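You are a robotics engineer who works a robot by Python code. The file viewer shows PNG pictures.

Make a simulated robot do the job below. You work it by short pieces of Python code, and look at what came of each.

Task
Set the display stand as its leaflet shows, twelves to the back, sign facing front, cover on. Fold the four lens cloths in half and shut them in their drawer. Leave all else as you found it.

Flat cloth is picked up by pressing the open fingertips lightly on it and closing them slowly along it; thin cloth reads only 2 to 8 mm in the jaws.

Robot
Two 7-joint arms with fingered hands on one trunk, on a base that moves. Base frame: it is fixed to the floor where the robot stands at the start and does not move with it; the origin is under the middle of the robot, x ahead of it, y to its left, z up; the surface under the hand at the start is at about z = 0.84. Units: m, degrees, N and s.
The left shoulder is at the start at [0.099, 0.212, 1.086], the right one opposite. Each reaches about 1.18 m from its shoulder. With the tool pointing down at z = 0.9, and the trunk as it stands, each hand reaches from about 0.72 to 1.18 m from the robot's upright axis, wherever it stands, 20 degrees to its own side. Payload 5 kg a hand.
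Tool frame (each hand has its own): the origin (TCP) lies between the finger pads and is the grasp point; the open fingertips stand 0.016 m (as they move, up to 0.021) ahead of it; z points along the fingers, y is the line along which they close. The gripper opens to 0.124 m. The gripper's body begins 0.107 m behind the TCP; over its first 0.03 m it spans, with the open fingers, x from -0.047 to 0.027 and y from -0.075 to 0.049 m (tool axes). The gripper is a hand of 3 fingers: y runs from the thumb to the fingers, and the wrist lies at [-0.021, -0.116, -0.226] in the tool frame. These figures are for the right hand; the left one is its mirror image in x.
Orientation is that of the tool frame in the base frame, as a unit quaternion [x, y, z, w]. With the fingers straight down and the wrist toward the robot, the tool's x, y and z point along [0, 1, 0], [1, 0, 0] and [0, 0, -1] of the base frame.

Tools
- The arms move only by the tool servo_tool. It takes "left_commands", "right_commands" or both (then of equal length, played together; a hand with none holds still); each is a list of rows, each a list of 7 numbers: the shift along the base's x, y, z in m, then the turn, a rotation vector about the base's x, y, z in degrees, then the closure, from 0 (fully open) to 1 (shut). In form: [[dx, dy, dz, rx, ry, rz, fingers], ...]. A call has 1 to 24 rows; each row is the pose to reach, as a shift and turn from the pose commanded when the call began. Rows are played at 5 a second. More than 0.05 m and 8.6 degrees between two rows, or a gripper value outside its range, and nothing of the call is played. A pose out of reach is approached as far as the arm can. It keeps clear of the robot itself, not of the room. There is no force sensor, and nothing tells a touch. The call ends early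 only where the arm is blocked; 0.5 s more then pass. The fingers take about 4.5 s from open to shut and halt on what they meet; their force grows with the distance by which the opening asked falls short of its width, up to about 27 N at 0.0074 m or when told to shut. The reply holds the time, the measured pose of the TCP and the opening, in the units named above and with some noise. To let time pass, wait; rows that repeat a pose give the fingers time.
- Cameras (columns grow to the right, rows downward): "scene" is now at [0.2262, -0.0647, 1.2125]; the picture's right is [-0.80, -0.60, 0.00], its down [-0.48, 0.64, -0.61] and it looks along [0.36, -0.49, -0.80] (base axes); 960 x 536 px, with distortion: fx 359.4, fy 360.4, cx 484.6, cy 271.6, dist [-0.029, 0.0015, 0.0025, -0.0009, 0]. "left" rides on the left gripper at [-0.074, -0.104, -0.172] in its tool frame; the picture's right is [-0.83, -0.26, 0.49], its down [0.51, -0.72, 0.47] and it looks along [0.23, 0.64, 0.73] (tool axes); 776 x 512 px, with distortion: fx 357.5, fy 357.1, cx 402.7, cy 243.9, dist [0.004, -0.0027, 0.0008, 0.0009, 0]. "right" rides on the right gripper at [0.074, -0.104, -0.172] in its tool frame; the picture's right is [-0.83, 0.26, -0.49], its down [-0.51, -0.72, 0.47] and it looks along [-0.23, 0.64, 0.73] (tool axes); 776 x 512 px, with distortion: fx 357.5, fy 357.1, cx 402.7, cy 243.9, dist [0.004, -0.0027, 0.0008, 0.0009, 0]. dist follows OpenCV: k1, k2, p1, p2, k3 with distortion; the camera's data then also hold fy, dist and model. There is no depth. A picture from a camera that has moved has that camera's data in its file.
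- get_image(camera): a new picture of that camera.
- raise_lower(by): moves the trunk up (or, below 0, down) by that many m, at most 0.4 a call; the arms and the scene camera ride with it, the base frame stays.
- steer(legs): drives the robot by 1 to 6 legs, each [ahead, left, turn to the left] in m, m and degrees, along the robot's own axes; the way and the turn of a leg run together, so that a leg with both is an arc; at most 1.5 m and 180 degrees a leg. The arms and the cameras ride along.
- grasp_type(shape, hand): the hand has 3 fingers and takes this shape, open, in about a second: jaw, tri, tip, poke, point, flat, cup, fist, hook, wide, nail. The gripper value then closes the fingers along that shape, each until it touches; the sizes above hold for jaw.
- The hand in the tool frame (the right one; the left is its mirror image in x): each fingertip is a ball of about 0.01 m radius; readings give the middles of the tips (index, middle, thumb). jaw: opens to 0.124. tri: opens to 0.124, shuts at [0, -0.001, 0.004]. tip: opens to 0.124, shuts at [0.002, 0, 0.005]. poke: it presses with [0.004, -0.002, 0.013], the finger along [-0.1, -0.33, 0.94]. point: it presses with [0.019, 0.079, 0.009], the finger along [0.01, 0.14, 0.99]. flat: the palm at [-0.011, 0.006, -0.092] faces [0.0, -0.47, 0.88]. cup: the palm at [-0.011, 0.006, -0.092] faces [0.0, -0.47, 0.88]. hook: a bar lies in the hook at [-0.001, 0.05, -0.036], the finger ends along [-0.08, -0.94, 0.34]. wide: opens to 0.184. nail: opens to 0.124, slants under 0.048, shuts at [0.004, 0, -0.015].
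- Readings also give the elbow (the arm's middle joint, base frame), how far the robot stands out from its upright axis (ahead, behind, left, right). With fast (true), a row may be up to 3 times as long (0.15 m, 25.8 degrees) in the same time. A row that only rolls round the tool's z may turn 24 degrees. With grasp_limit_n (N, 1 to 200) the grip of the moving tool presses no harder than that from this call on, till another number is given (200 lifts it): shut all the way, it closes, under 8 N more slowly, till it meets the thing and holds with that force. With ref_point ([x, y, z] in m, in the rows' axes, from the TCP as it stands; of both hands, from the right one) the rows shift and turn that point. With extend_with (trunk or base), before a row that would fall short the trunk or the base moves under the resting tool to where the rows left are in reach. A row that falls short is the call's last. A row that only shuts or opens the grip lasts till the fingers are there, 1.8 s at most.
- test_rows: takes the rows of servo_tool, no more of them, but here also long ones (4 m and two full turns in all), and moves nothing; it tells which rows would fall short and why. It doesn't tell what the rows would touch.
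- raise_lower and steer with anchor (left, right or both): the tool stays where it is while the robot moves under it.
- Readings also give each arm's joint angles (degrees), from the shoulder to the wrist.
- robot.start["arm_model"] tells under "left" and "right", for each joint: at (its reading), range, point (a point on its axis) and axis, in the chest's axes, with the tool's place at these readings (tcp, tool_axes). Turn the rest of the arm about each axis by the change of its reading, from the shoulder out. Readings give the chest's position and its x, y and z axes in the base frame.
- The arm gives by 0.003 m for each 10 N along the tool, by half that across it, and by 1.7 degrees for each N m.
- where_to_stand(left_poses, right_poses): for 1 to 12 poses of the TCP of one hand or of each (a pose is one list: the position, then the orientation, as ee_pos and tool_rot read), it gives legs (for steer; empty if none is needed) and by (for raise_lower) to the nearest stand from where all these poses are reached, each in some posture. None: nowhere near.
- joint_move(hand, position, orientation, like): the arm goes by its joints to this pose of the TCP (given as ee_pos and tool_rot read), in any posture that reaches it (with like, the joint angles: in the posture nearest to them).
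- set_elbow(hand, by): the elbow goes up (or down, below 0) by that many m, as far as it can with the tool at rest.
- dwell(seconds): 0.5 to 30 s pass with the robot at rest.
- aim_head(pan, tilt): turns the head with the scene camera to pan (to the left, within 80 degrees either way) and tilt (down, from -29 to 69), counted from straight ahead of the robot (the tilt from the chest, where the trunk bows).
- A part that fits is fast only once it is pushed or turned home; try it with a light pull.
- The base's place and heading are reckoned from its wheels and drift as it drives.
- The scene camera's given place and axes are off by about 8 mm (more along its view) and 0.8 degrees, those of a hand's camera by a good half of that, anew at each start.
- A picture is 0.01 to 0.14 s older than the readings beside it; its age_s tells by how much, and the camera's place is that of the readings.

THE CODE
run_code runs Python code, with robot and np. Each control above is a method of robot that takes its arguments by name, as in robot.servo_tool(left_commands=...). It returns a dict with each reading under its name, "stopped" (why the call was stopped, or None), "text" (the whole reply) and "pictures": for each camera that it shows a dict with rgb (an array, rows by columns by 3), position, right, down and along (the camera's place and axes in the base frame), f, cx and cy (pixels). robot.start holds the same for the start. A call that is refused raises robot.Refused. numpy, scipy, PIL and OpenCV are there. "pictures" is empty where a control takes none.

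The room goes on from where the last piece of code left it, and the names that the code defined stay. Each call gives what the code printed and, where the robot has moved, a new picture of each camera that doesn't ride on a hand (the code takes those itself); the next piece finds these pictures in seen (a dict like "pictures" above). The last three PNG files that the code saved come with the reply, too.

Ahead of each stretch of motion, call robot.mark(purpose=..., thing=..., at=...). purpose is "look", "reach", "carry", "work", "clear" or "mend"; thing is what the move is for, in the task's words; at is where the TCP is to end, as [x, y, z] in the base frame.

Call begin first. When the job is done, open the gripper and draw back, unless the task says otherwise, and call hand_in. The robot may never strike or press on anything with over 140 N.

Request:
begin()

```text
The code runs in /workdir/runs/start0.
t: 0.0
left_ee_pos: [0.6414, -0.0733, 0.9098]
left_tool_rot: [0.705, 0.71, 0.001, -0.004]
left_finger_gap: 0.1238
left_shape: jaw
left_fingertips: [[-0.0091, 0.0712, 0.0045], [0.0158, 0.0721, 0.0049], [0.0005, -0.072, 0.0025]]
left_joint angles: [105.9, 19.9, -63.0, 122.7, 42.4, -115.4, 78.4]
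left_elbow: [0.5371, 0.344, 0.942]
right_ee_pos: [0.5349, -0.6345, 0.9513]
right_tool_rot: [0.709, 0.705, -0.003, -0.003]
right_finger_gap: 0.1235
right_shape: jaw
right_fingertips: [[0.0089, 0.0705, 0.0043], [-0.0166, 0.0719, 0.0037], [0.0, -0.0723, 0.0022]]
right_joint angles: [36.8, 145.4, -44.3, 115.0, 15.2, 17.4, 111.9]
right_elbow: [0.12, -0.5041, 1.4659]
trunk travel left (down, up): [-0.275, 0.288]
robot x, y, heading: [0.0004, 0.0033, -0.4]
stands out: [0.73, 0.3, 0.43, 0.73]
chest position: [0.0828, 0.0, 1.0982]
chest axes: [[0.8074, 0.0, -0.59], [0.0, 1.0, 0.0], [0.59, 0.0, 0.8074]]
head pan, tilt: [-53.3, 52.7]
at 0 s; pictures: scene
```

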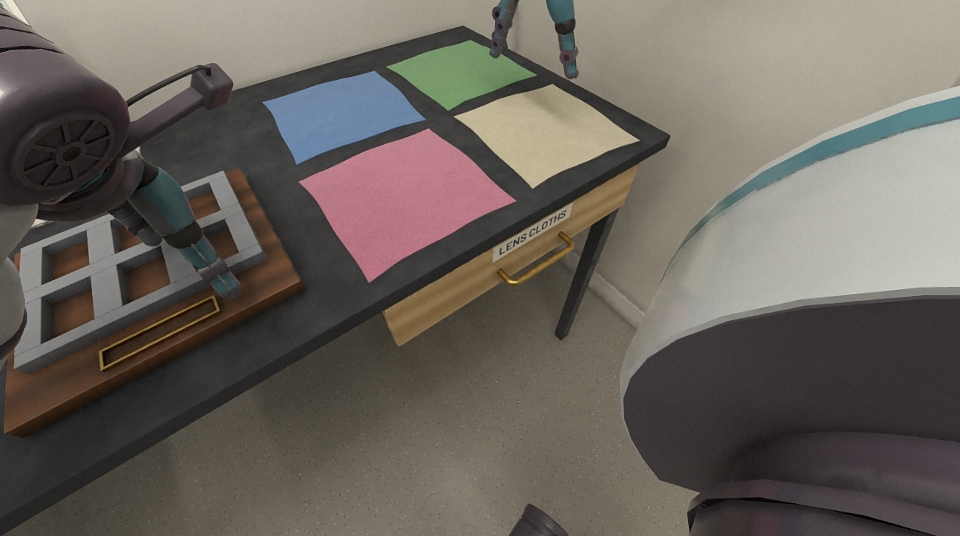

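```python
import json
from PIL import Image
print(robot.start.keys())
for k,v in robot.start.items():
    if k not in ('pictures','text'): print(k, v)
print({k:(v if k!='rgb' else v.shape) for k,v in robot.start['pictures']['scene'].items()})
for c in ('left','right'):
    r=robot.get_image(camera=c)
    p=r['pictures'][c]
    Image.fromarray(p['rgb']).save(f'{c}0.png')
    print({k:(v if k!='rgb' else v.shape) for k,v in p.items()})
print([x for x in dir(robot) if not x.startswith('_')])
```

```text
dict_keys(['stopped', 'text', 't', 'left_ee_pos', 'left_tool_rot', 'left_finger_gap', 'left_shape', 'left_fingertips', 'left_joint angles', 'left_elbow', 'right_ee_pos', 'right_tool_rot', 'right_finger_gap', 'right_shape', 'right_fingertips', 'right_joint angles', 'right_elbow', 'trunk travel left (down, up)', 'robot x, y, heading', 'stands out', 'chest position', 'chest axes', 'head pan, tilt', 'pictures', 'arm_model'])
stopped None
t 0.0
left_ee_pos [0.6414, -0.0733, 0.9098]
left_tool_rot [0.705, 0.71, 0.001, -0.004]
left_finger_gap 0.1238
left_shape jaw
left_fingertips [[-0.0091, 0.0712, 0.0045], [0.0158, 0.0721, 0.0049], [0.0005, -0.072, 0.0025]]
left_joint angles [105.9, 19.9, -63.0, 122.7, 42.4, -115.4, 78.4]
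left_elbow [0.5371, 0.344, 0.942]
right_ee_pos [0.5349, -0.6345, 0.9513]
right_tool_rot [0.709, 0.705, -0.003, -0.003]
right_finger_gap 0.1235
right_shape jaw
right_fingertips [[0.0089, 0.0705, 0.0043], [-0.0166, 0.0719, 0.0037], [0.0, -0.0723, 0.0022]]
right_joint angles [36.8, 145.4, -44.3, 115.0, 15.2, 17.4, 111.9]
right_elbow [0.12, -0.5041, 1.4659]
trunk travel left (down, up) [-0.275, 0.288]
robot x, y, heading [0.0004, 0.0033, -0.4]
stands out [0.73, 0.3, 0.43, 0.73]
chest position [0.0828, 0.0, 1.0982]
chest axes [[0.8074, 0.0, -0.59], [0.0, 1.0, 0.0], [0.59, 0.0, 0.8074]]
head pan, tilt [-53.3, 52.7]
arm_model {'left': {'at': [105.93, 19.86, -62.98, 122.65, 42.44, -115.36, 78.39], 'range': [[-66.0, 170.0], [-23.0, 147.0], [-147.0, 147.0], [2.0, 144.0], [-164.0, 164.0], [-115.0, 115.0], [-172.0, 172.0]], 'point': [[0.02, 0.1279, 0.0], [0.02, 0.2117, 0.0], [0.1498, 0.2605, 0.0371], [0.4586, 0.3442, 0.1422], [0.44, 0.2126, 0.2022], [0.3356, -0.0543, 0.2919], [0.3881, -0.0537, 0.2758]], 'axis': [[0.0, -1.0, 0.0], [-0.2745, 0.0, 0.9616], [-0.9044, -0.3398, -0.2582], [0.393, -0.4272, -0.8143], [0.3479, 0.8888, -0.2984], [-0.2843, -0.2033, -0.9369], [-0.9563, -0.0094, 0.2922]], 'slides': [False, False, False, False, False, False, False], 'tcp': [0.562, -0.0733, 0.1775], 'tool_axes': [[-0.0097, 1.0, 0.0007], [0.8089, 0.0074, 0.5879], [0.5879, 0.0063, -0.8089]]}, 'right': {'at': [36.81, 145.41, -44.33, 115.04, 15.24, 17.37, 111.92], 'range': [[-66.0, 170.0], [-23.0, 147.0], [-147.0, 147.0], [2.0, 144.0], [-164.0, 164.0], [-115.0, 115.0], [-172.0, 172.0]], 'point': [[0.02, -0.128, 0.0], [0.02, -0.2117, 0.0], [-0.0508, -0.2932, 0.0946], [-0.1868, -0.504, 0.3193], [-0.0573, -0.5709, 0.3172], [0.2259, -0.6553, 0.2637], [0.2784, -0.6555, 0.2473]], 'axis': [[0.0, -1.0, 0.0], [-0.8007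, 0.0, -0.5991], [-0.4932, -0.5677, 0.6591], [0.3161, 0.5889, 0.7438], [0.943, -0.2809, -0.1784], [0.2777, 0.369, 0.887], [0.9547, -0.0036, -0.2974]], 'slides': [False, False, False, False, False, False, False], 'tcp': [0.4516, -0.6346, 0.1482], 'tool_axes': [[0.0048, 1.0, 0.0034], [0.8121, -0.0058, 0.5835], [0.5835, -0.0001, -0.8121]]}}
{'position': array([ 0.2262, -0.0647,  1.2125]), 'right': array([-0.8017, -0.5978,  0.    ]), 'down': array([-0.4755,  0.6376, -0.6061]), 'along': array([ 0.3623, -0.4859, -0.7954]), 'f': 359.4, 'cx': 484.6, 'cy': 271.6, 'fy': 360.4, 'dist': array([-0.029 ,  0.0015,  0.0025, -0.0009,  0.    ]), 'model': 'radial', 'age_s': 0.043, 'rgb': (536, 960, 3)}
{'position': array([ 0.5378, -0.1491,  1.0804]), 'right': array([-0.2567, -0.8291, -0.4967]), 'down': array([-0.7266,  0.5045, -0.4665]), 'along': array([ 0.6374,  0.241 , -0.732 ]), 'f': 357.5, 'cx': 402.7, 'cy': 243.9, 'fy': 357.1, 'dist': array([ 0.004 , -0.0027,  0.0008,  0.0009,  0.    ]), 'model': 'radial', 'age_s': 0.028, 'rgb': (512, 776, 3)}
{'position': array([ 0.4336, -0.5605,  1.1245]), 'right': array([ 0.2609, -0.8314,  0.4907]), 'down': array([-0.7281, -0.5032, -0.4655]), 'along': array([ 0.6339, -0.2357, -0.7367]), 'f': 357.5, 'cx': 402.7, 'cy': 243.9, 'fy': 357.1, 'dist': array([ 0.004 , -0.0027,  0.0008,  0.0009,  0.    ]), 'model': 'radial', 'age_s': 0.029, 'rgb': (512, 776, 3)}
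['Refused', 'start']
at 0 s; pictures: left0.png, right0.png
```

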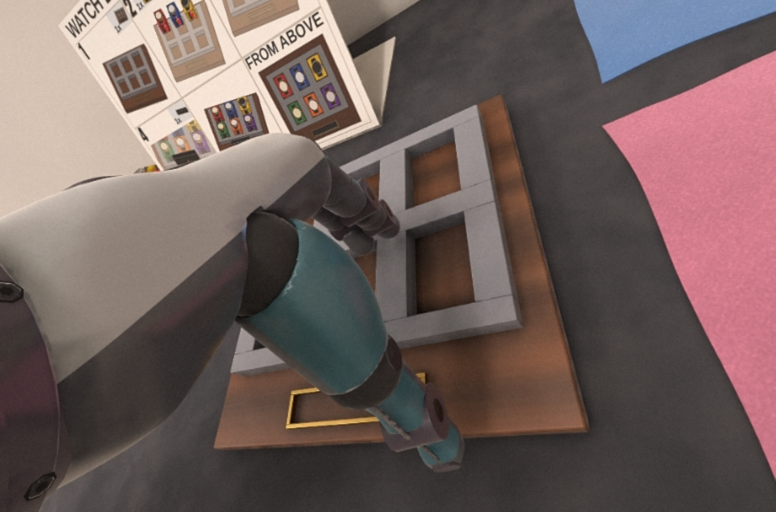

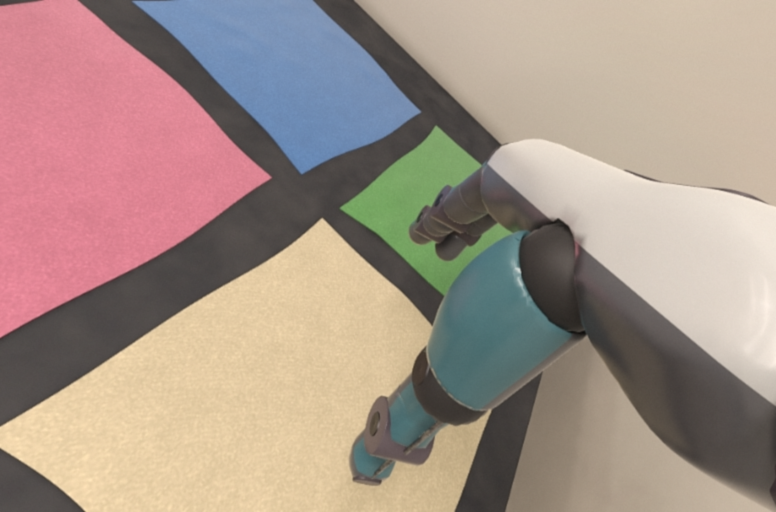

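```python
import cv2
from scipy.spatial.transform import Rotation as R
P={}
P['s0']=robot.start['pictures']['scene']
def ray(p,u,v):
    K=np.array([[p['f'],0,p['cx']],[0,p['fy'],p['cy']],[0,0,1]])
    x=cv2.undistortPoints(np.array([[[u,v]]],float),K,np.array(p['dist'],float))[0,0]
    d=np.array(p['right'])*x[0]+np.array(p['down'])*x[1]+np.array(p['along'])
    return d/np.linalg.norm(d)
def onz(p,u,v,z):
    d=ray(p,u,v); o=np.array(p['position']); return o+d*(z-o[2])/d[2]
def proj(p,X):
    X=np.atleast_2d(np.array(X,float))-np.array(p['position'])
    C=np.stack([X@p['right'],X@p['down'],X@p['along']],1)
    K=np.array([[p['f'],0,p['cx']],[0,p['fy'],p['cy']],[0,0,1]])
    return cv2.projectPoints(C,np.zeros(3),np.zeros(3),K,np.array(p['dist'],float))[0][:,0]
def tri(obs):
    A=np.zeros((3,3));b=np.zeros(3)
    for p,u,v in obs:
        d=ray(p,u,v);M=np.eye(3)-np.outer(d,d);A+=M;b+=M@np.array(p['position'])
    X=np.linalg.solve(A,b)
    return X,[np.round(proj(p,X)[0]-[u,v],1).tolist() for p,u,v in obs]
def snap(c,name,save=True):
    p=robot.get_image(camera=c)['pictures'][c];P[name]=p
    if save: Image.fromarray(p['rgb']).save(name+'.png')
    return p
def crop(name,box,s=4,out=None,grid=True):
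    from PIL import ImageDraw
    im=Image.fromarray(P[name]['rgb']).crop(box).resize(((box[2]-box[0])*s,(box[3]-box[1])*s),Image.BICUBIC)
    if grid:
        d=ImageDraw.Draw(im); st=20 if s>=4 else 50
        for x in range((box[0]//st+1)*st,box[2],st):
            X=(x-box[0]+.5)*s; d.line([(X,0),(X,8)],fill='yellow'); d.text((X+2,8),str(x),fill='yellow')
        for y in range((box[1]//st+1)*st,box[3],st):
            Y=(y-box[1]+.5)*s; d.line([(0,Y),(8,Y)],fill='yellow'); d.text((10,Y-5),str(y),fill='yellow')
    im.save((out or name+'_c')+'.png')
snap('left','l0',False);snap('right','r0',False)
robot.mark(purpose='look',thing='display stand, leaflet and watches',at=[0.6414,-0.0733,0.9098])
r=robot.aim_head(pan=22,tilt=5)
print(r['text'])
```

```text
t: 1.9
left_ee_pos: [0.6414, -0.0733, 0.9098]
left_tool_rot: [0.705, 0.71, 0.001, -0.004]
left_finger_gap: 0.1238
left_shape: jaw
left_fingertips: [[-0.0091, 0.0712, 0.0045], [0.0158, 0.0721, 0.0049], [0.0005, -0.072, 0.0025]]
left_joint angles: [105.9, 19.9, -63.0, 122.7, 42.4, -115.4, 78.4]
left_elbow: [0.5371, 0.344, 0.942]
right_ee_pos: [0.5349, -0.6345, 0.9513]
right_tool_rot: [0.709, 0.705, -0.003, -0.003]
right_finger_gap: 0.1238
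right_shape: jaw
right_fingertips: [[0.0089, 0.0705, 0.0043], [-0.0166, 0.0719, 0.0037], [0.0, -0.0723, 0.0022]]
right_joint angles: [36.8, 145.4, -44.3, 115.0, 15.2, 17.4, 111.9]
right_elbow: [0.12, -0.5041, 1.4659]
trunk travel left (down, up): [-0.275, 0.288]
robot x, y, heading: [0.0004, 0.0033, -0.4]
stands out: [0.73, 0.3, 0.43, 0.73]
chest position: [0.0828, 0.0, 1.0982]
chest axes: [[0.8074, 0.0, -0.59], [0.0, 1.0, 0.0], [0.59, 0.0, 0.8074]]
head pan, tilt: [22.1, 4.9]
at 2 s; pictures: scene
```

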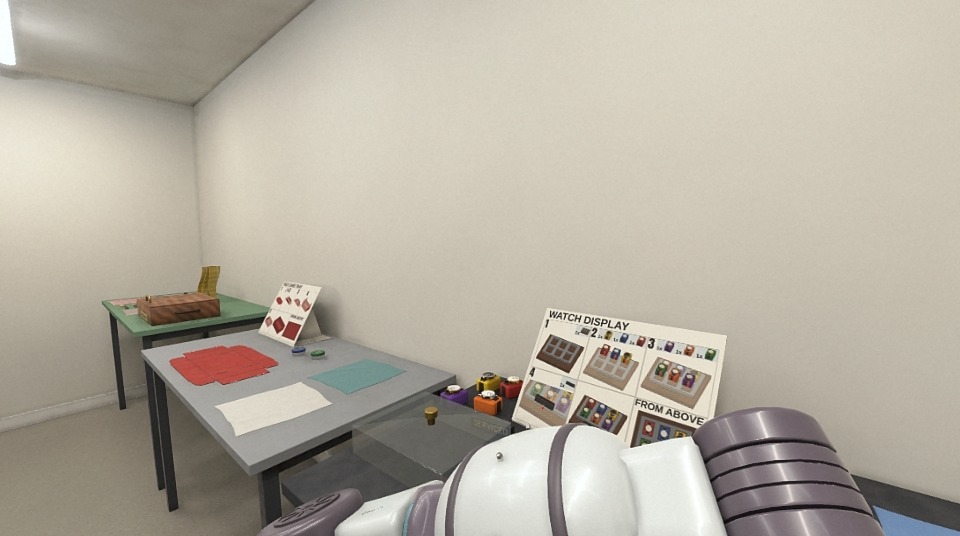

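```python
P['s1']=seen['scene']
print({k:v for k,v in P['s1'].items() if k!='rgb'})
crop('s1',(500,295,740,465),5,'a')
crop('s1',(270,350,540,530),4,'b')
crop('l0',(50,0,400,190),4,'c')
for n,uv in dict(pink=[(300,182),(428,129),(516,201),(370,282)],blue=[(263,102),(374,71),(425,119),(297,164)],green=[(387,67),(470,40),(537,75),(449,111)],cream=[(454,117),(551,85),(639,140),(533,188)],table=[(669,136),(464,26),(0,520)]).items():
    print(n,[onz(P['s0'],u,v,0.84).round(3).tolist() for u,v in uv])
```

```text
{'position': array([0.2726, 0.0384, 1.2935]), 'right': array([ 0.3756, -0.9268,  0.    ]), 'down': array([-0.0798, -0.0324, -0.9963]), 'along': array([ 0.9233,  0.3742, -0.0861]), 'f': 359.4, 'cx': 484.6, 'cy': 271.6, 'fy': 360.4, 'dist': array([-0.029 ,  0.0015,  0.0025, -0.0009,  0.    ]), 'model': 'radial', 'age_s': 0.023}
pink [[0.746, -0.26, 0.84], [0.683, -0.499, 0.84], [0.439, -0.43, 0.84], [0.503, -0.191, 0.84]]
blue [[1.036, -0.373, 0.84], [0.951, -0.608, 0.84], [0.712, -0.522, 0.84], [0.792, -0.286, 0.84]]
green [[0.942, -0.641, 0.84], [0.885, -0.884, 0.84], [0.636, -0.815, 0.84], [0.694, -0.573, 0.84]]
cream [[0.671, -0.561, 0.84], [0.586, -0.792, 0.84], [0.35, -0.706, 0.84], [0.434, -0.472, 0.84]]
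table [[0.31, -0.753, 0.84], [0.961, -0.954, 0.84], [0.577, 0.186, 0.84]]
at 2 s; pictures: a.png, b.png, c.png
```

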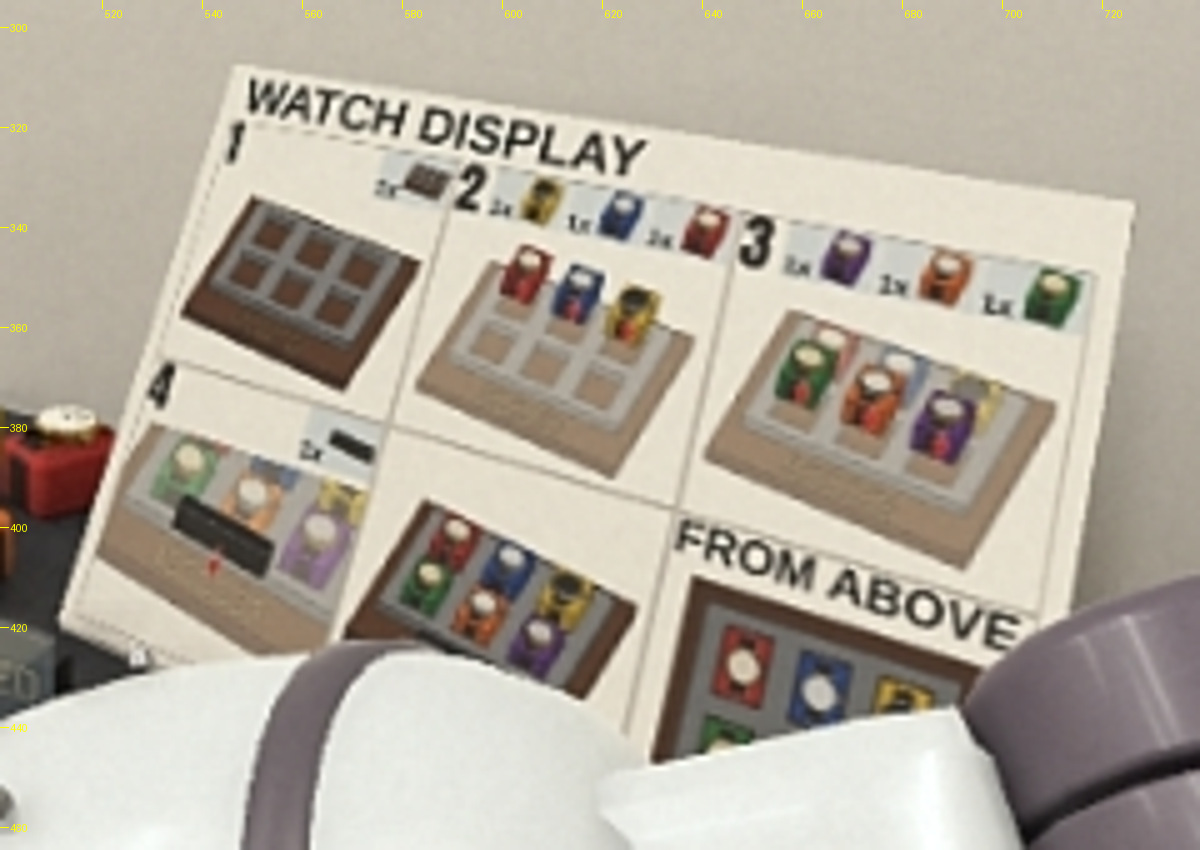

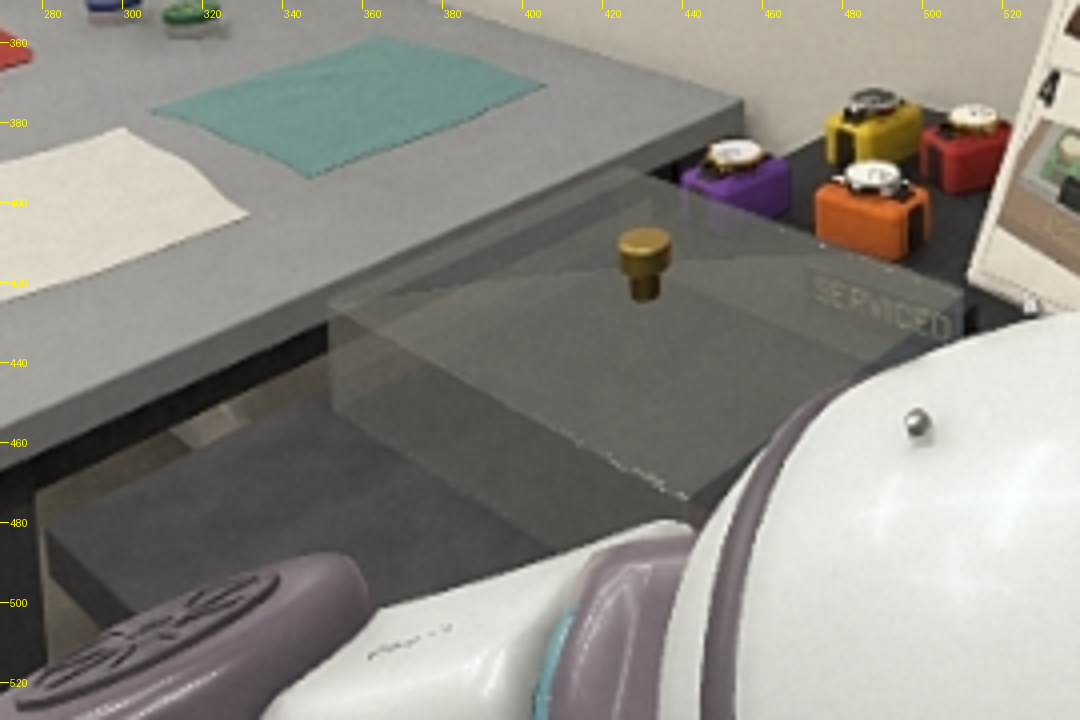

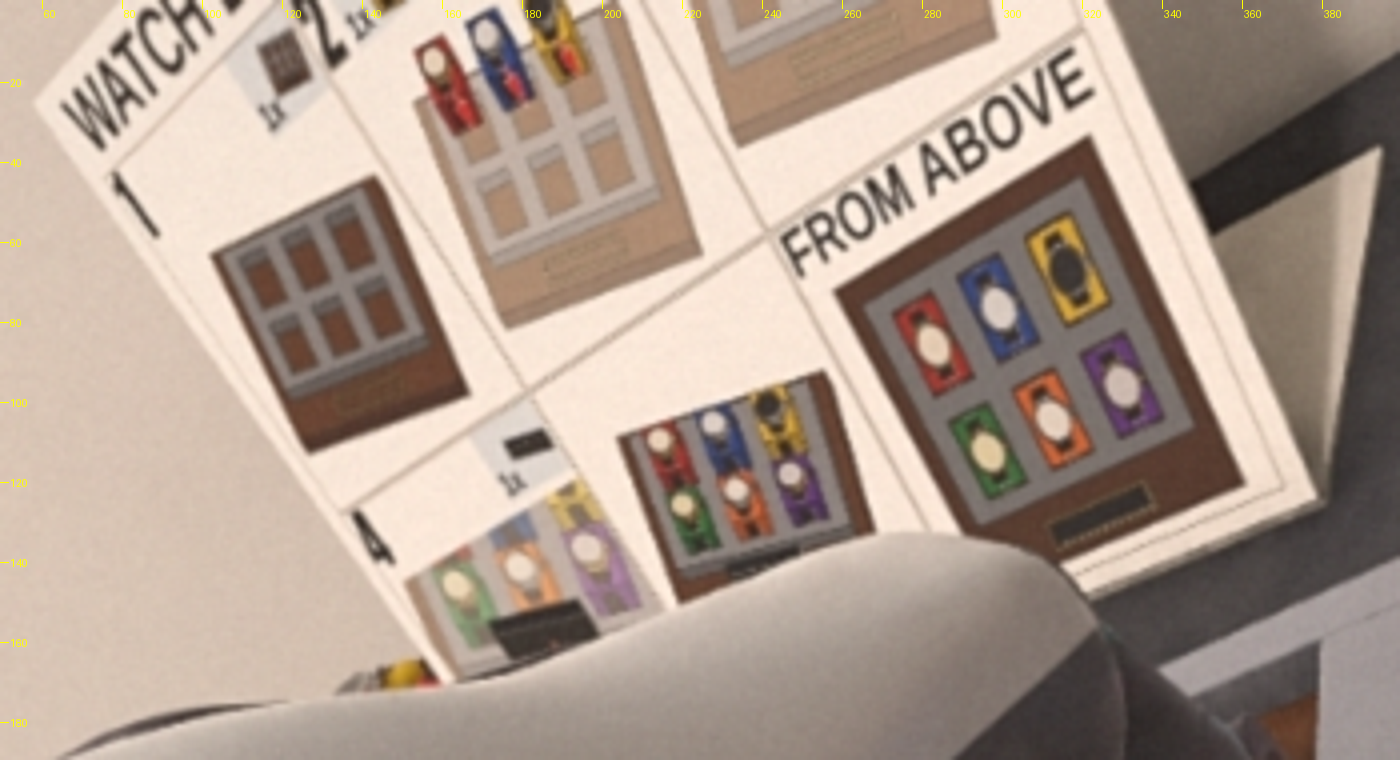

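```python
s1=P['s1']
for n,uv,z in [('knob',(431,410),0.97),('purple',(454,388),0.885),('orange',(488,394),0.885),('yellow',(488,375),0.885),('red',(513,379),0.885),('cov1',(352,426),0.94),('cov2',(426,391),0.94),('cov3',(510,422),0.94),('cov4',(441,474),0.94),('cov1b',(353,452),0.84),('tabFL',(281,482),0.84),('leafBL',(512,420),0.84),('sign',(491,426),0.86)]:
    print(n,onz(s1,*uv,z).round(3))
AM=robot.start['arm_model']
def fk(hand,q,chest=None):
    m=AM[hand]; T=np.eye(4); pts=[];axs=[]
    for i in range(7):
        a=np.array(m['axis'][i]);a/=np.linalg.norm(a);p=np.array(m['point'][i])
        pts.append(T[:3,:3]@p+T[:3,3]);axs.append(T[:3,:3]@a)
        Ri=R.from_rotvec(a*np.radians(q[i]-m['at'][i])).as_matrix()
        Ti=np.eye(4);Ti[:3,:3]=Ri;Ti[:3,3]=p-Ri@p;T=T@Ti
    tcp=T[:3,:3]@m['tcp']+T[:3,3]; Rt=T[:3,:3]@np.array(m['tool_axes']).T
    pts=np.array(pts);axs=np.array(axs)
    if chest is not None:
        c,A=chest;A=np.array(A).T
        return A@tcp+c,A@Rt,pts@A.T+c,axs@A.T
    return tcp,Rt,pts,axs
ch=(np.array(r['chest position']),r['chest axes'])
for h in ('left','right'):
    o=fk(h,r[h+'_joint angles'],ch);print(o[0].round(3),o[1].round(2),o[2].round(3),o[3].round(2),sep='\n')
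```

```text
knob [0.849 0.383 0.97 ]
purple [1.139 0.482 0.885]
orange [1.138 0.379 0.885]
yellow [1.265 0.429 0.885]
red [1.263 0.349 0.885]
cov1 [0.787 0.522 0.94 ]
cov2 [0.982 0.475 0.94 ]
cov3 [0.917 0.246 0.94 ]
cov4 [0.726 0.294 0.94 ]
cov1b [0.847 0.578 0.84 ]
tabFL [0.716 0.635 0.84 ]
leafBL [1.111 0.303 0.84 ]
sign [1.028 0.328 0.86 ]
[ 0.641 -0.073  0.91 ]
[[-0.01  1.   -0.  ]
 [ 1.    0.01  0.01]
 [ 0.01 -0.   -1.  ]]
[[ 0.099  0.128  1.086]
 [ 0.099  0.212  1.086]
 [ 0.226  0.261  1.04 ]
 [ 0.537  0.345  0.942]
 [ 0.557  0.213  1.002]
 [ 0.526 -0.054  1.136]
 [ 0.559 -0.053  1.092]]
[[ 0.   -1.    0.  ]
 [ 0.35  0.    0.94]
 [-0.88 -0.34  0.33]
 [-0.16 -0.43 -0.89]
 [ 0.1   0.89 -0.45]
 [-0.78 -0.2  -0.59]
 [-0.6  -0.01  0.8 ]]
[ 0.535 -0.635  0.952]
[[ 0.    1.   -0.01]
 [ 1.   -0.   -0.  ]
 [-0.   -0.01 -1.  ]]
[[ 0.099 -0.128  1.086]
 [ 0.099 -0.212  1.086]
 [ 0.098 -0.293  1.205]
 [ 0.12  -0.504  1.466]
 [ 0.224 -0.571  1.388]
 [ 0.421 -0.655  1.178]
 [ 0.454 -0.656  1.134]]
[[ 0.   -1.    0.  ]
 [-1.    0.   -0.01]
 [-0.01 -0.57  0.82]
 [ 0.69  0.59  0.41]
 [ 0.66 -0.28 -0.7 ]
 [ 0.75  0.37  0.55]
 [ 0.6  -0.   -0.8 ]]
at 2 s; pictures: none, as the robot has not moved
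```

```python
def show(r,keys=None):
    global last
    last=r
    print('stopped:',r['stopped'],'t',r['t'])
    for h in ('left','right'):
        print(h,r[h+'_ee_pos'],r[h+'_tool_rot'],'gap',r[h+'_finger_gap'],r[h+'_shape'],'q',r[h+'_joint angles'],'elb',r[h+'_elbow'])
    print('base',r['robot x, y, heading'],'chest',r['chest position'],r['chest axes'][0],'travel',r['trunk travel left (down, up)'],'head',r['head pan, tilt'],'out',r['stands out'])
    extra=[l for l in r['text'].split('\n') if l.split(':')[0] not in r]
    if extra: print(extra)
robot.mark(purpose='look',thing='watches, sign and cover',at=[0.64,-0.07,1.13])
r=robot.raise_lower(by=0.22); show(r)
r=robot.aim_head(pan=10,tilt=35); show(r)
snap('left','l1');
```

```text
stopped: None t 5.1
left [0.6425, -0.0738, 1.1285] [0.705, 0.71, 0.001, -0.004] gap 0.1238 jaw q [84.8, 16.8, -56.5, 116.4, 35.5, -115.1, 68.1] elb [0.4821, 0.321, 1.1249]
right [0.5355, -0.6343, 1.1693] [0.709, 0.705, -0.004, -0.004] gap 0.1238 jaw q [12.9, 146.6, -39.8, 110.5, 25.5, 18.5, 106.3] elb [0.128, -0.4941, 1.6878]
base [0.0005, 0.0033, -0.4] chest [0.0337, -0.0005, 1.3142] [0.9378, 0.0001, -0.3471] travel [-0.495, 0.068] head [22.1, 4.9] out [0.74, 0.26, 0.4, 0.72]
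stopped: None t 6.5
left [0.6412, -0.0732, 1.1293] [0.705, 0.71, 0.001, -0.003] gap 0.1238 jaw q [84.8, 16.9, -56.5, 116.5, 35.5, -115.1, 68.1] elb [0.4812, 0.3218, 1.1249]
right [0.5344, -0.6345, 1.1707] [0.709, 0.705, -0.003, -0.003] gap 0.1238 jaw q [13.0, 146.6, -39.8, 110.6, 25.5, 18.5, 106.3] elb [0.128, -0.4941, 1.6878]
base [0.0004, 0.0033, -0.4] chest [0.0328, 0.0002, 1.3146] [0.9381, 0.0, -0.3463] travel [-0.495, 0.068] head [10.0, 34.9] out [0.74, 0.26, 0.4, 0.72]
at 6 s; pictures: scene, l1.png
```

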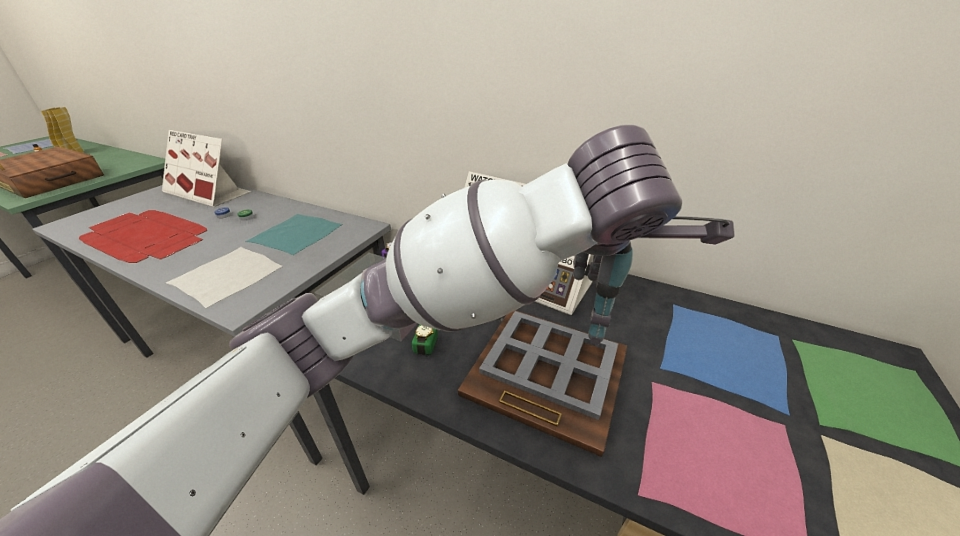

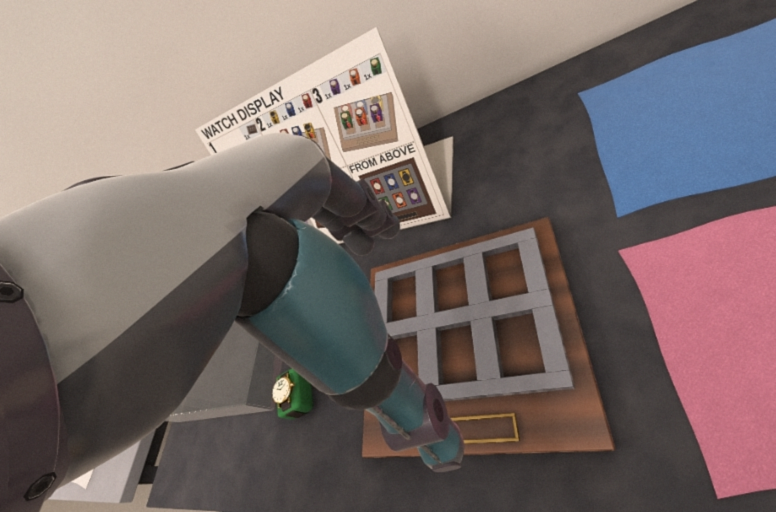

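```python
P['s2']=seen['scene']
crop('s2',(400,290,660,470),5,'a')
crop('l1',(340,200,640,480),4,'b')
crop('s0',(0,150,320,450),4,'c')
def Rt(yaw,tilt=0):
    # fingers down, tool y along heading yaw (deg); tilt>0 leans the fingers forward (toward tool y)
    return R.from_euler('z',yaw,degrees=True)*R.from_euler('y',-tilt,degrees=True)*R.from_matrix(np.array([[0,1,0],[1,0,0],[0,0,-1]]).T)
def pose(p,Rr): return [float(x) for x in p]+[float(x) for x in Rr.as_quat()]
for yaws in ([-16],[-106],[74],[-106,74],[-106,-60,-16,30,74]):
    ps=[pose([1.265,0.43,0.87],Rt(y)) for y in yaws]+[pose([0.66,-0.08,0.89],Rt(-106)),pose([0.8,0.05,0.89],Rt(-106))]
    print(yaws,robot.where_to_stand(left_poses=ps)['text'])
print(onz(P['s0'],530,510,0.15),onz(P['s0'],530,510,0.3))
```

```text
[-16] legs: [[0.375, 0.075, 0.0]]
by: -0.1
[-106] legs: [[0.6, 0.3, 0.0]]
by: 0.0
[74] legs: [[0.45, 0.075, 0.0]]
by: 0.0
[-106, 74] legs: [[0.6, 0.3, 0.0]]
by: 0.0
[-106, -60, -16, 30, 74] legs: [[0.525, 0.225, 0.0]]
by: 0.0
[ 0.17529904 -0.18618204  0.15      ] [ 0.18248506 -0.16903164  0.3       ]
at 6 s; pictures: scene, a.png, b.png, c.png
```

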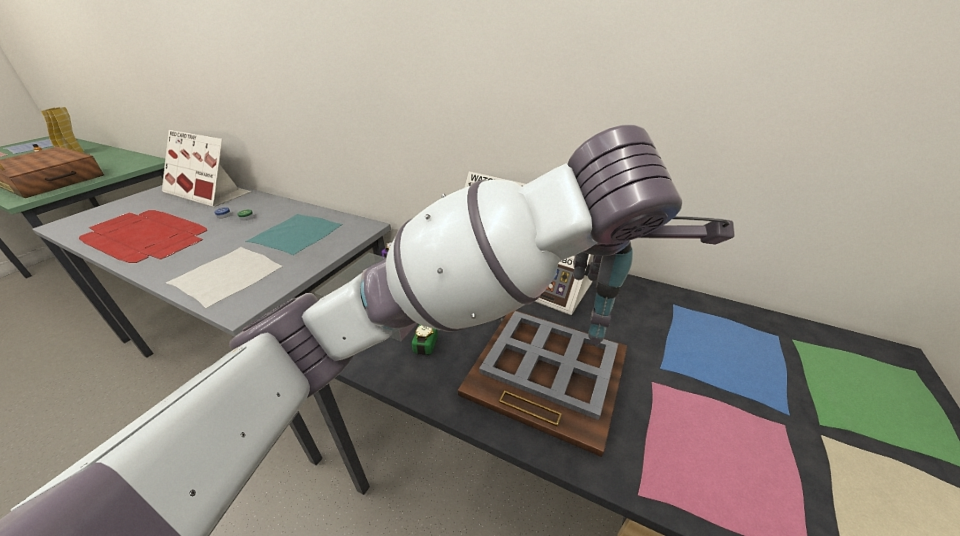

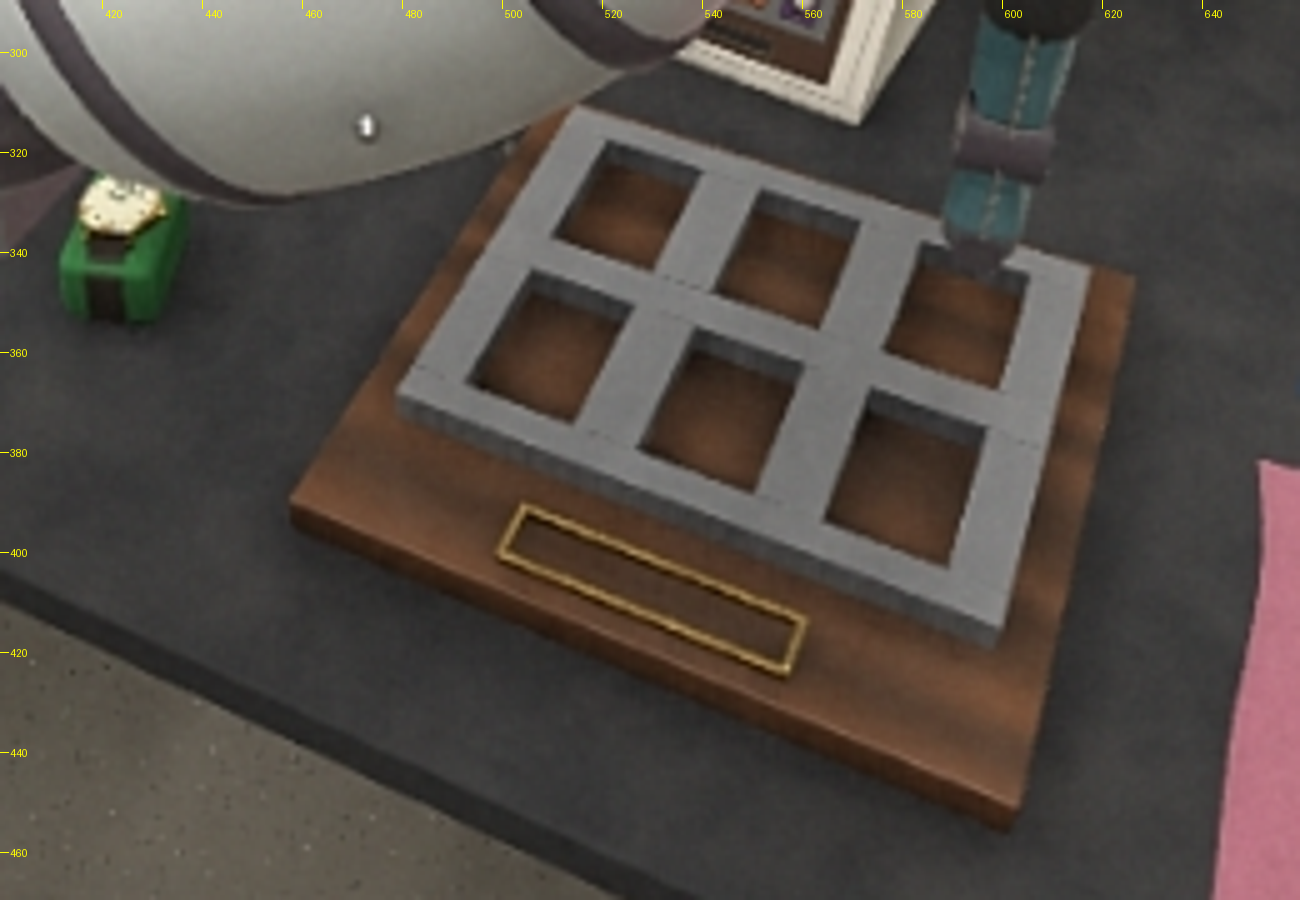

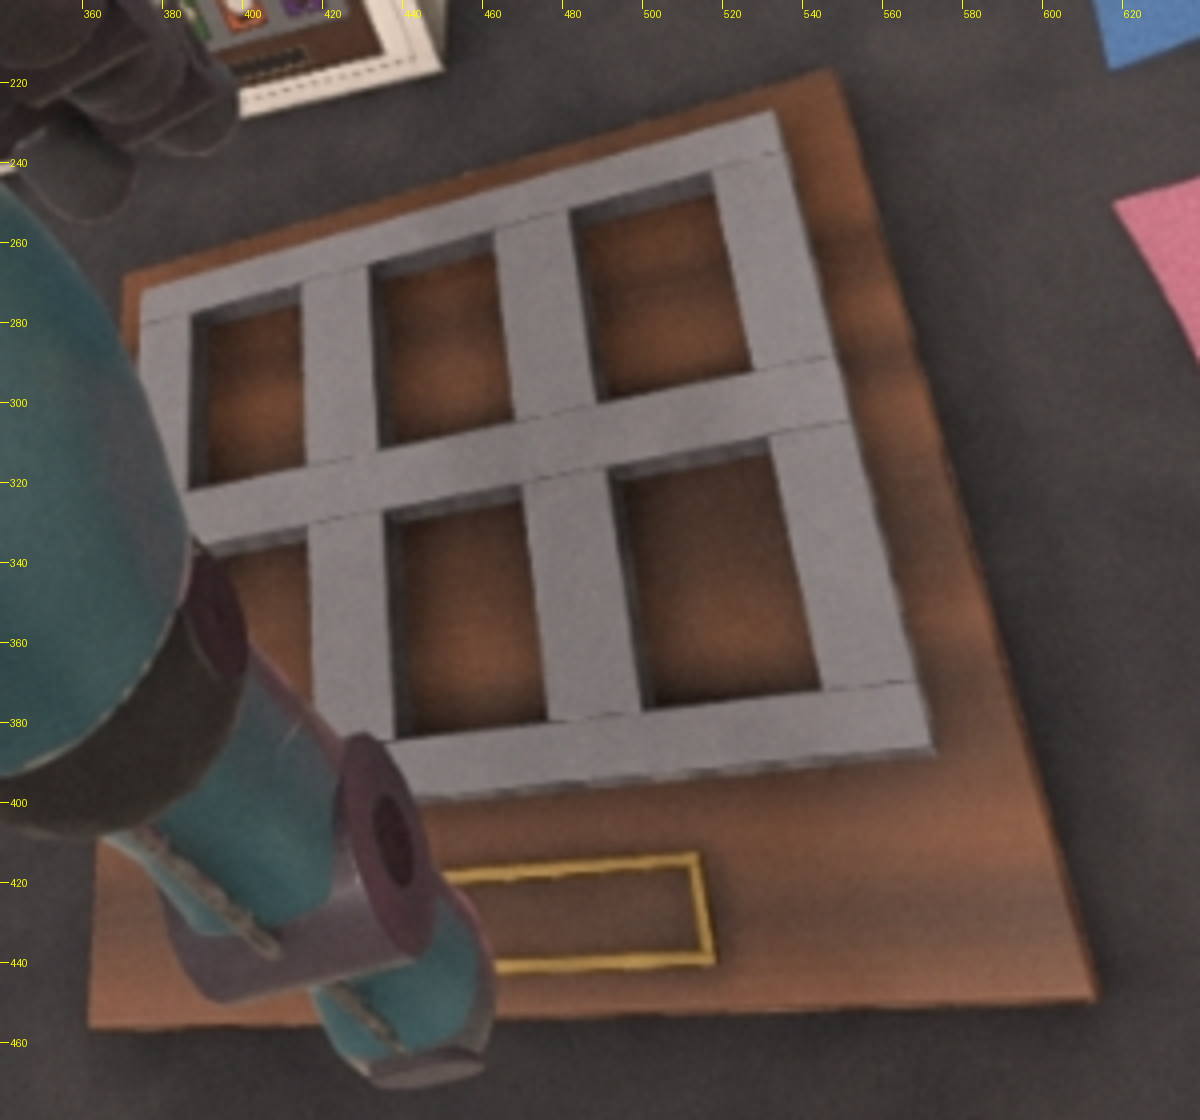

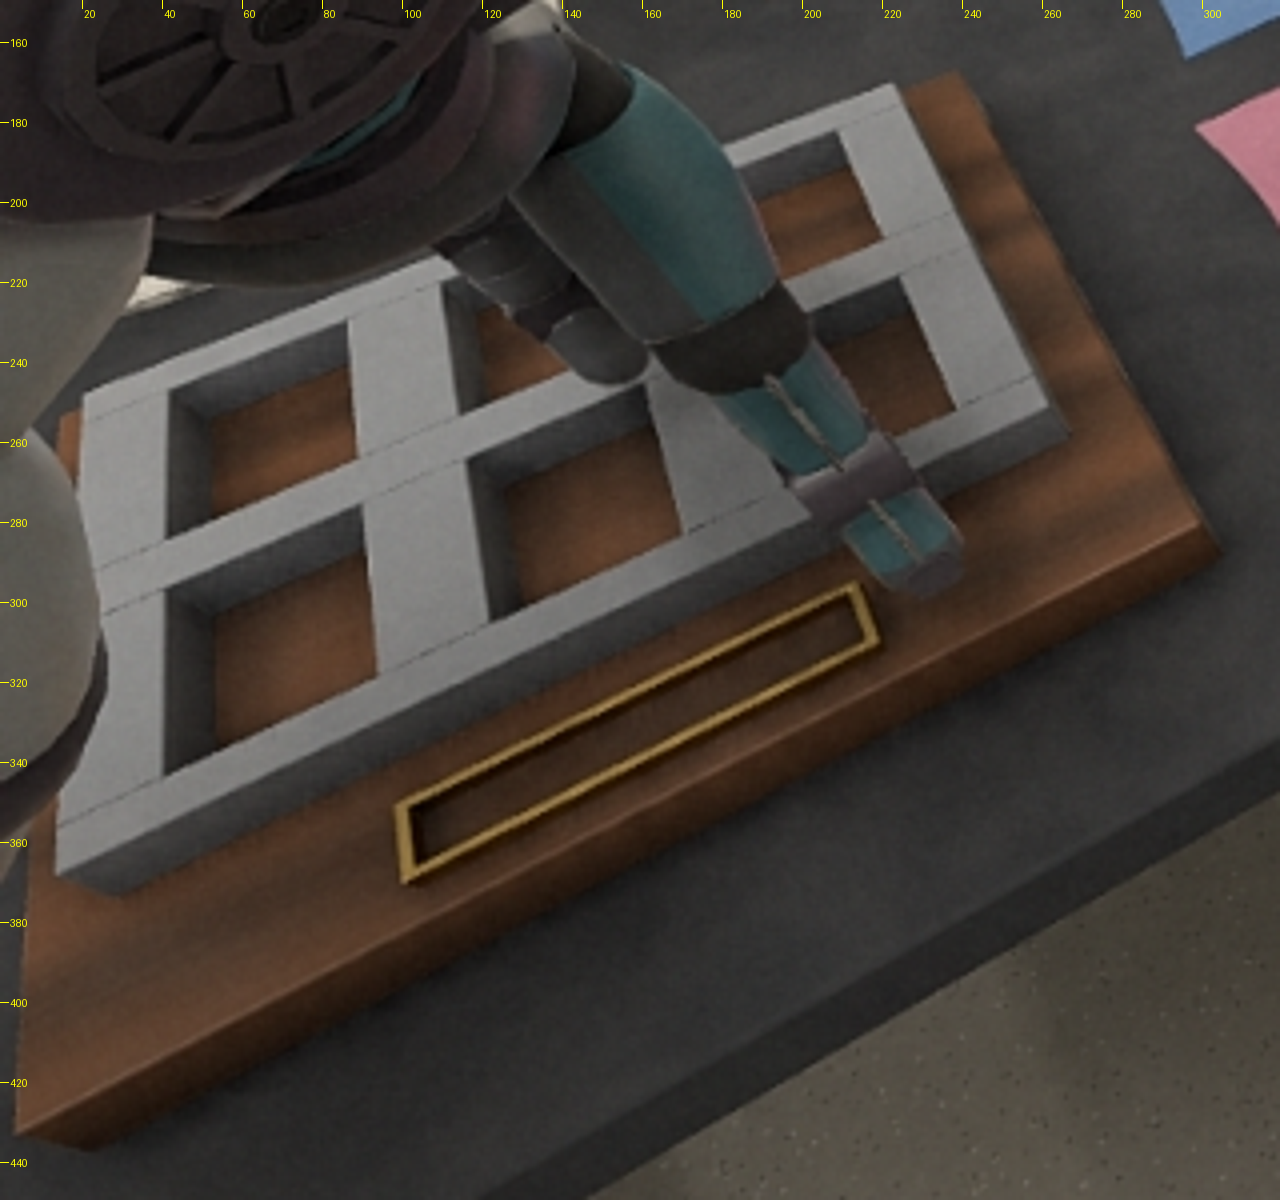

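```python
s0,s2,l0,l1=P['s0'],P['s2'],P['l0'],P['l1']
G={}
G['BR']=tri([(s0,222.8,170.5),(l1,532.8,227.5),(s2,617.3,343.1),(l0,477,105)])
G['FR']=tri([(s0,261.5,250.8),(l1,572.8,386),(s2,599.3,415.3),(l0,521,321)])
G['FL']=tri([(s0,13.5,367.8),(s2,479.1,368.1)])
G['BL']=tri([(s0,20.5,248.5),(l1,375.3,272.3),(s2,514.5,310.9)])
G['bFR']=tri([(s0,299,280),(l1,613.5,448.5),(s2,603.3,450.3),(l0,588,429)])
G['bFL']=tri([(s0,3.5,432.5),(l1,361.7,456),(s2,458,389.3),(l0,215,447)])
G['bBR']=tri([(s0,239,167.5),(l1,548,216.5),(s2,626.3,345),(l0,502,96)])
G['pinkBL']=tri([(s0,298.5,181.5),(l1,618,250.3),(s2,651.3,381.5),(l0,603,126)])
G['blueFL']=tri([(s0,296,164),(l1,617,217),(l0,604,83)])
for k,v in G.items(): print(k,v[0].round(4),v[1])
from scipy.optimize import least_squares
def ik(hand,p,Rr,chest,q0,reg=1e-4,margin=2):
    lo=np.array(AM[hand]['range'])[:,0]+margin;hi=np.array(AM[hand]['range'])[:,1]-margin
    q=np.clip(np.array(q0,float),lo,hi);M=Rr.as_matrix()
    for it in range(60):
        t,Rm,pts,axs=fk(hand,q,chest)
        e=np.r_[np.array(p)-t,0.3*R.from_matrix(M@Rm.T).as_rotvec()]
        if np.linalg.norm(e)<3e-4: break
        J=np.vstack([np.cross(axs,t-pts).T,0.3*axs.T])
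        for k in range(3):
            dq=np.degrees(J.T@np.linalg.solve(J@J.T+1e-3*np.eye(6),e))
            bad=((q<=lo)&(dq<0))|((q>=hi)&(dq>0))
            if not bad.any(): break
            J[:,bad]=0
        dq*=min(1,20/max(1e-9,np.abs(dq).max()))
        q=np.clip(q+dq,lo,hi)
    return q,np.linalg.norm(e),pts
rng=np.random.default_rng(0)
def ik_all(hand,p,Rr,chest,n=8):
    out=[]
    for i in range(n):
        q0=[rng.uniform(0,100),rng.uniform(10,130),rng.uniform(-80,80),rng.uniform(40,120),rng.uniform(-90,90),rng.uniform(-60,60),rng.uniform(-120,120)]
        q,e,pts=ik(hand,p,Rr,chest,q0)
        if e<1e-3: out.append((q,pts))
    return out
chest0=(np.array([0.033,0,1.3146]),[[0.9381,0,-0.3463],[0,1,0],[0.3463,0,0.9381]])
import time;t=time.time()
for name,p in [('standL',[0.56,-0.1,0.89]),('standR',[0.56,-0.26,0.89]),('far',[0.95,0.38,0.87]),('mid',[0.83,0.38,0.87]),('green',[0.55,0.08,0.87])]:
    print(name,[(y,len(ik_all('left',p,Rt(y),chest0,4))) for y in range(-180,180,30)])
print(time.time()-t)
```

```text
BR [ 0.8156 -0.1869  0.8752] [[1.0, 1.1], [-2.7, -0.8], [2.2, 2.1], [-4.6, -1.7]]
FR [ 0.6219 -0.1306  0.8753] [[0.2, 0.4], [-1.4, -0.3], [2.3, 1.8], [-6.6, -1.7]]
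FL [0.7009 0.1173 0.8699] [[-0.1, 0.1], [0.0, -0.0]]
BL [0.8941 0.059  0.8706] [[2.9, 0.8], [-3.7, -0.6], [1.2, 0.9]]
bFR [ 0.5625 -0.1343  0.8599] [[-1.1, -0.5], [-1.0, -0.4], [1.6, 2.2], [-4.7, -1.9]]
bFL [0.6506 0.1521 0.8517] [[2.7, -0.8], [-1.7, -0.9], [0.2, 1.2], [-1.6, -0.4]]
bBR [ 0.8293 -0.2126  0.8588] [[1.0, 1.2], [-2.8, -0.3], [2.2, 2.3], [-4.7, -2.9]]
pinkBL [ 0.7449 -0.2563  0.8435] [[-0.6, 0.3], [-2.2, 0.3], [2.2, 2.2], [-3.7, -2.3]]
blueFL [ 0.7827 -0.2825  0.845 ] [[1.2, 0.5], [-0.1, 1.0], [-2.1, -2.5]]
standL [(-180, 1), (-150, 0), (-120, 2), (-90, 2), (-60, 4), (-30, 3), (0, 2), (30, 1), (60, 1), (90, 1), (120, 1), (150, 0)]
standR [(-180, 2), (-150, 2), (-120, 0), (-90, 2), (-60, 2), (-30, 2), (0, 4), (30, 2), (60, 1), (90, 0), (120, 2), (150, 2)]
far [(-180, 0), (-150, 0), (-120, 0), (-90, 0), (-60, 0), (-30, 4), (0, 3), (30, 2), (60, 4), (90, 4), (120, 0), (150, 0)]
mid [(-180, 0), (-150, 0), (-120, 1), (-90, 2), (-60, 3), (-30, 3), (0, 4), (30, 4), (60, 4), (90, 4), (120, 2), (150, 3)]
green [(-180, 2), (-150, 2), (-120, 3), (-90, 2), (-60, 4), (-30, 3), (0, 4), (30, 4), (60, 3), (90, 2), (120, 1), (150, 1)]
2.351771593093872
at 6 s; pictures: none, as the robot has not moved
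```

```python
TH=np.radians(-16.8)
U=np.array([np.cos(TH),np.sin(TH),0]);W=np.array([-np.sin(TH),np.cos(TH),0]);Z=np.array([0,0,1.]);O=np.array([0.31,-0.753,0])
def T(u,w,z): return O+u*U+w*W+z*Z
def Ti(p): p=np.array(p)-O; return np.array([p@U,p@W,p[2]]).round(4)
for k,v in G.items(): print(k,Ti(v[0]))
def leg_to(xy,heading):
    x,y,h=last['robot x, y, heading'];dh=heading-h
    d=np.array(xy[:2])-[x,y]
    # a leg is an arc: chord = R(h+dh/2)*leg*sinc
    a=np.radians(h+dh/2);s=np.sinc(np.radians(dh)/2/np.pi)
    v=np.array([[np.cos(a),np.sin(a)],[-np.sin(a),np.cos(a)]])@d/s
    return [float(v[0]),float(v[1]),float(dh)]
goal=T(-0.34,1.06,0);lg=leg_to(goal,-16.8);print(goal,lg)
robot.mark(purpose='reach',thing='watches for the display stand',at=T(0.30,0.99,1.13).tolist())
r=robot.steer(legs=[lg]);show(r)
print(Ti(list(r['robot x, y, heading'][:2])+[0]))
```

```text
BR [0.3204 0.688  0.8752]
FR [0.1187 0.686  0.8753]
FL [0.1226 0.9461 0.8699]
BL [0.3245 0.9461 0.8706]
bFR [0.0629 0.6652 0.8599]
bFL [0.0645 0.9649 0.8517]
bBR [0.341  0.6674 0.8588]
pinkBL [0.2728 0.6012 0.8435]
blueFL [0.3165 0.587  0.845 ]
[0.29088508 0.36002948 0.        ] [0.2346756098862481, 0.3975119492840316, -16.400000000000002]
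stopped: None t 10.7
left [0.8749, 0.1094, 1.13] [0.801, 0.598, 0.001, -0.003] gap 0.1238 jaw q [84.8, 16.9, -56.4, 116.5, 35.5, -115.1, 68.1] elb [0.8369, 0.5341, 1.1251]
right [0.6096, -0.3967, 1.1712] [0.805, 0.593, -0.002, -0.003] gap 0.1238 jaw q [13.0, 146.7, -39.8, 110.6, 25.5, 18.5, 106.3] elb [0.2619, -0.1442, 1.6881]
base [0.2824, 0.3653, -16.9] chest [0.3138, 0.356, 1.3144] [0.8979, -0.2724, -0.3457] travel [-0.495, 0.068] head [10.0, 34.9] out [0.73, 0.26, 0.4, 0.72]
[-0.3496  1.0626  0.    ]
at 11 s; pictures: scene
```

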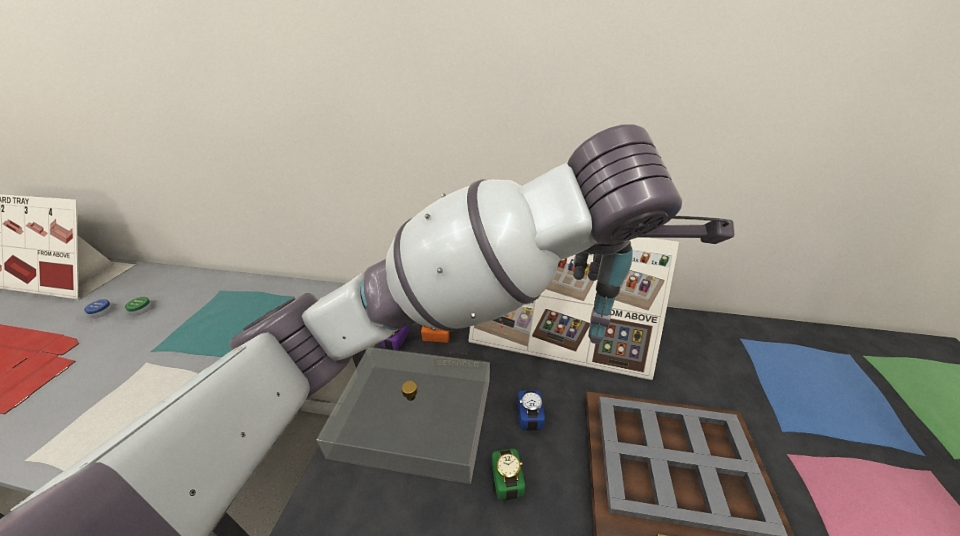

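```python
P['s3']=seen['scene']
crop('s3',(440,370,600,520),7,'a')
crop('s3',(300,300,520,500),5,'b')
snap('left','l2')
s3=P['s3']
for n,uv,z in [('blue',(532,402),0.885),('green',(508,466),0.885),('knob',(409,387),0.96),('orange',(435,330),0.87),('leafBL',(470,341),0.84),('leafBR',(653,379),0.84),('covFLb',(326,457),0.84),('covFRb',(471,483),0.84)]:
    print(n,Ti(onz(s3,*uv,z)))
```

```text
blue [0.2763 1.0624 0.885 ]
green [0.1485 1.0929 0.885 ]
knob [0.2157 1.2768 0.96  ]
orange [0.4471 1.3053 0.87  ]
leafBL [0.4546 1.2216 0.84  ]
leafBR [0.4111 0.8026 0.84  ]
covFLb [0.1296 1.4187 0.84  ]
covFRb [0.132  1.1524 0.84  ]
at 11 s; pictures: a.png, b.png, l2.png
```

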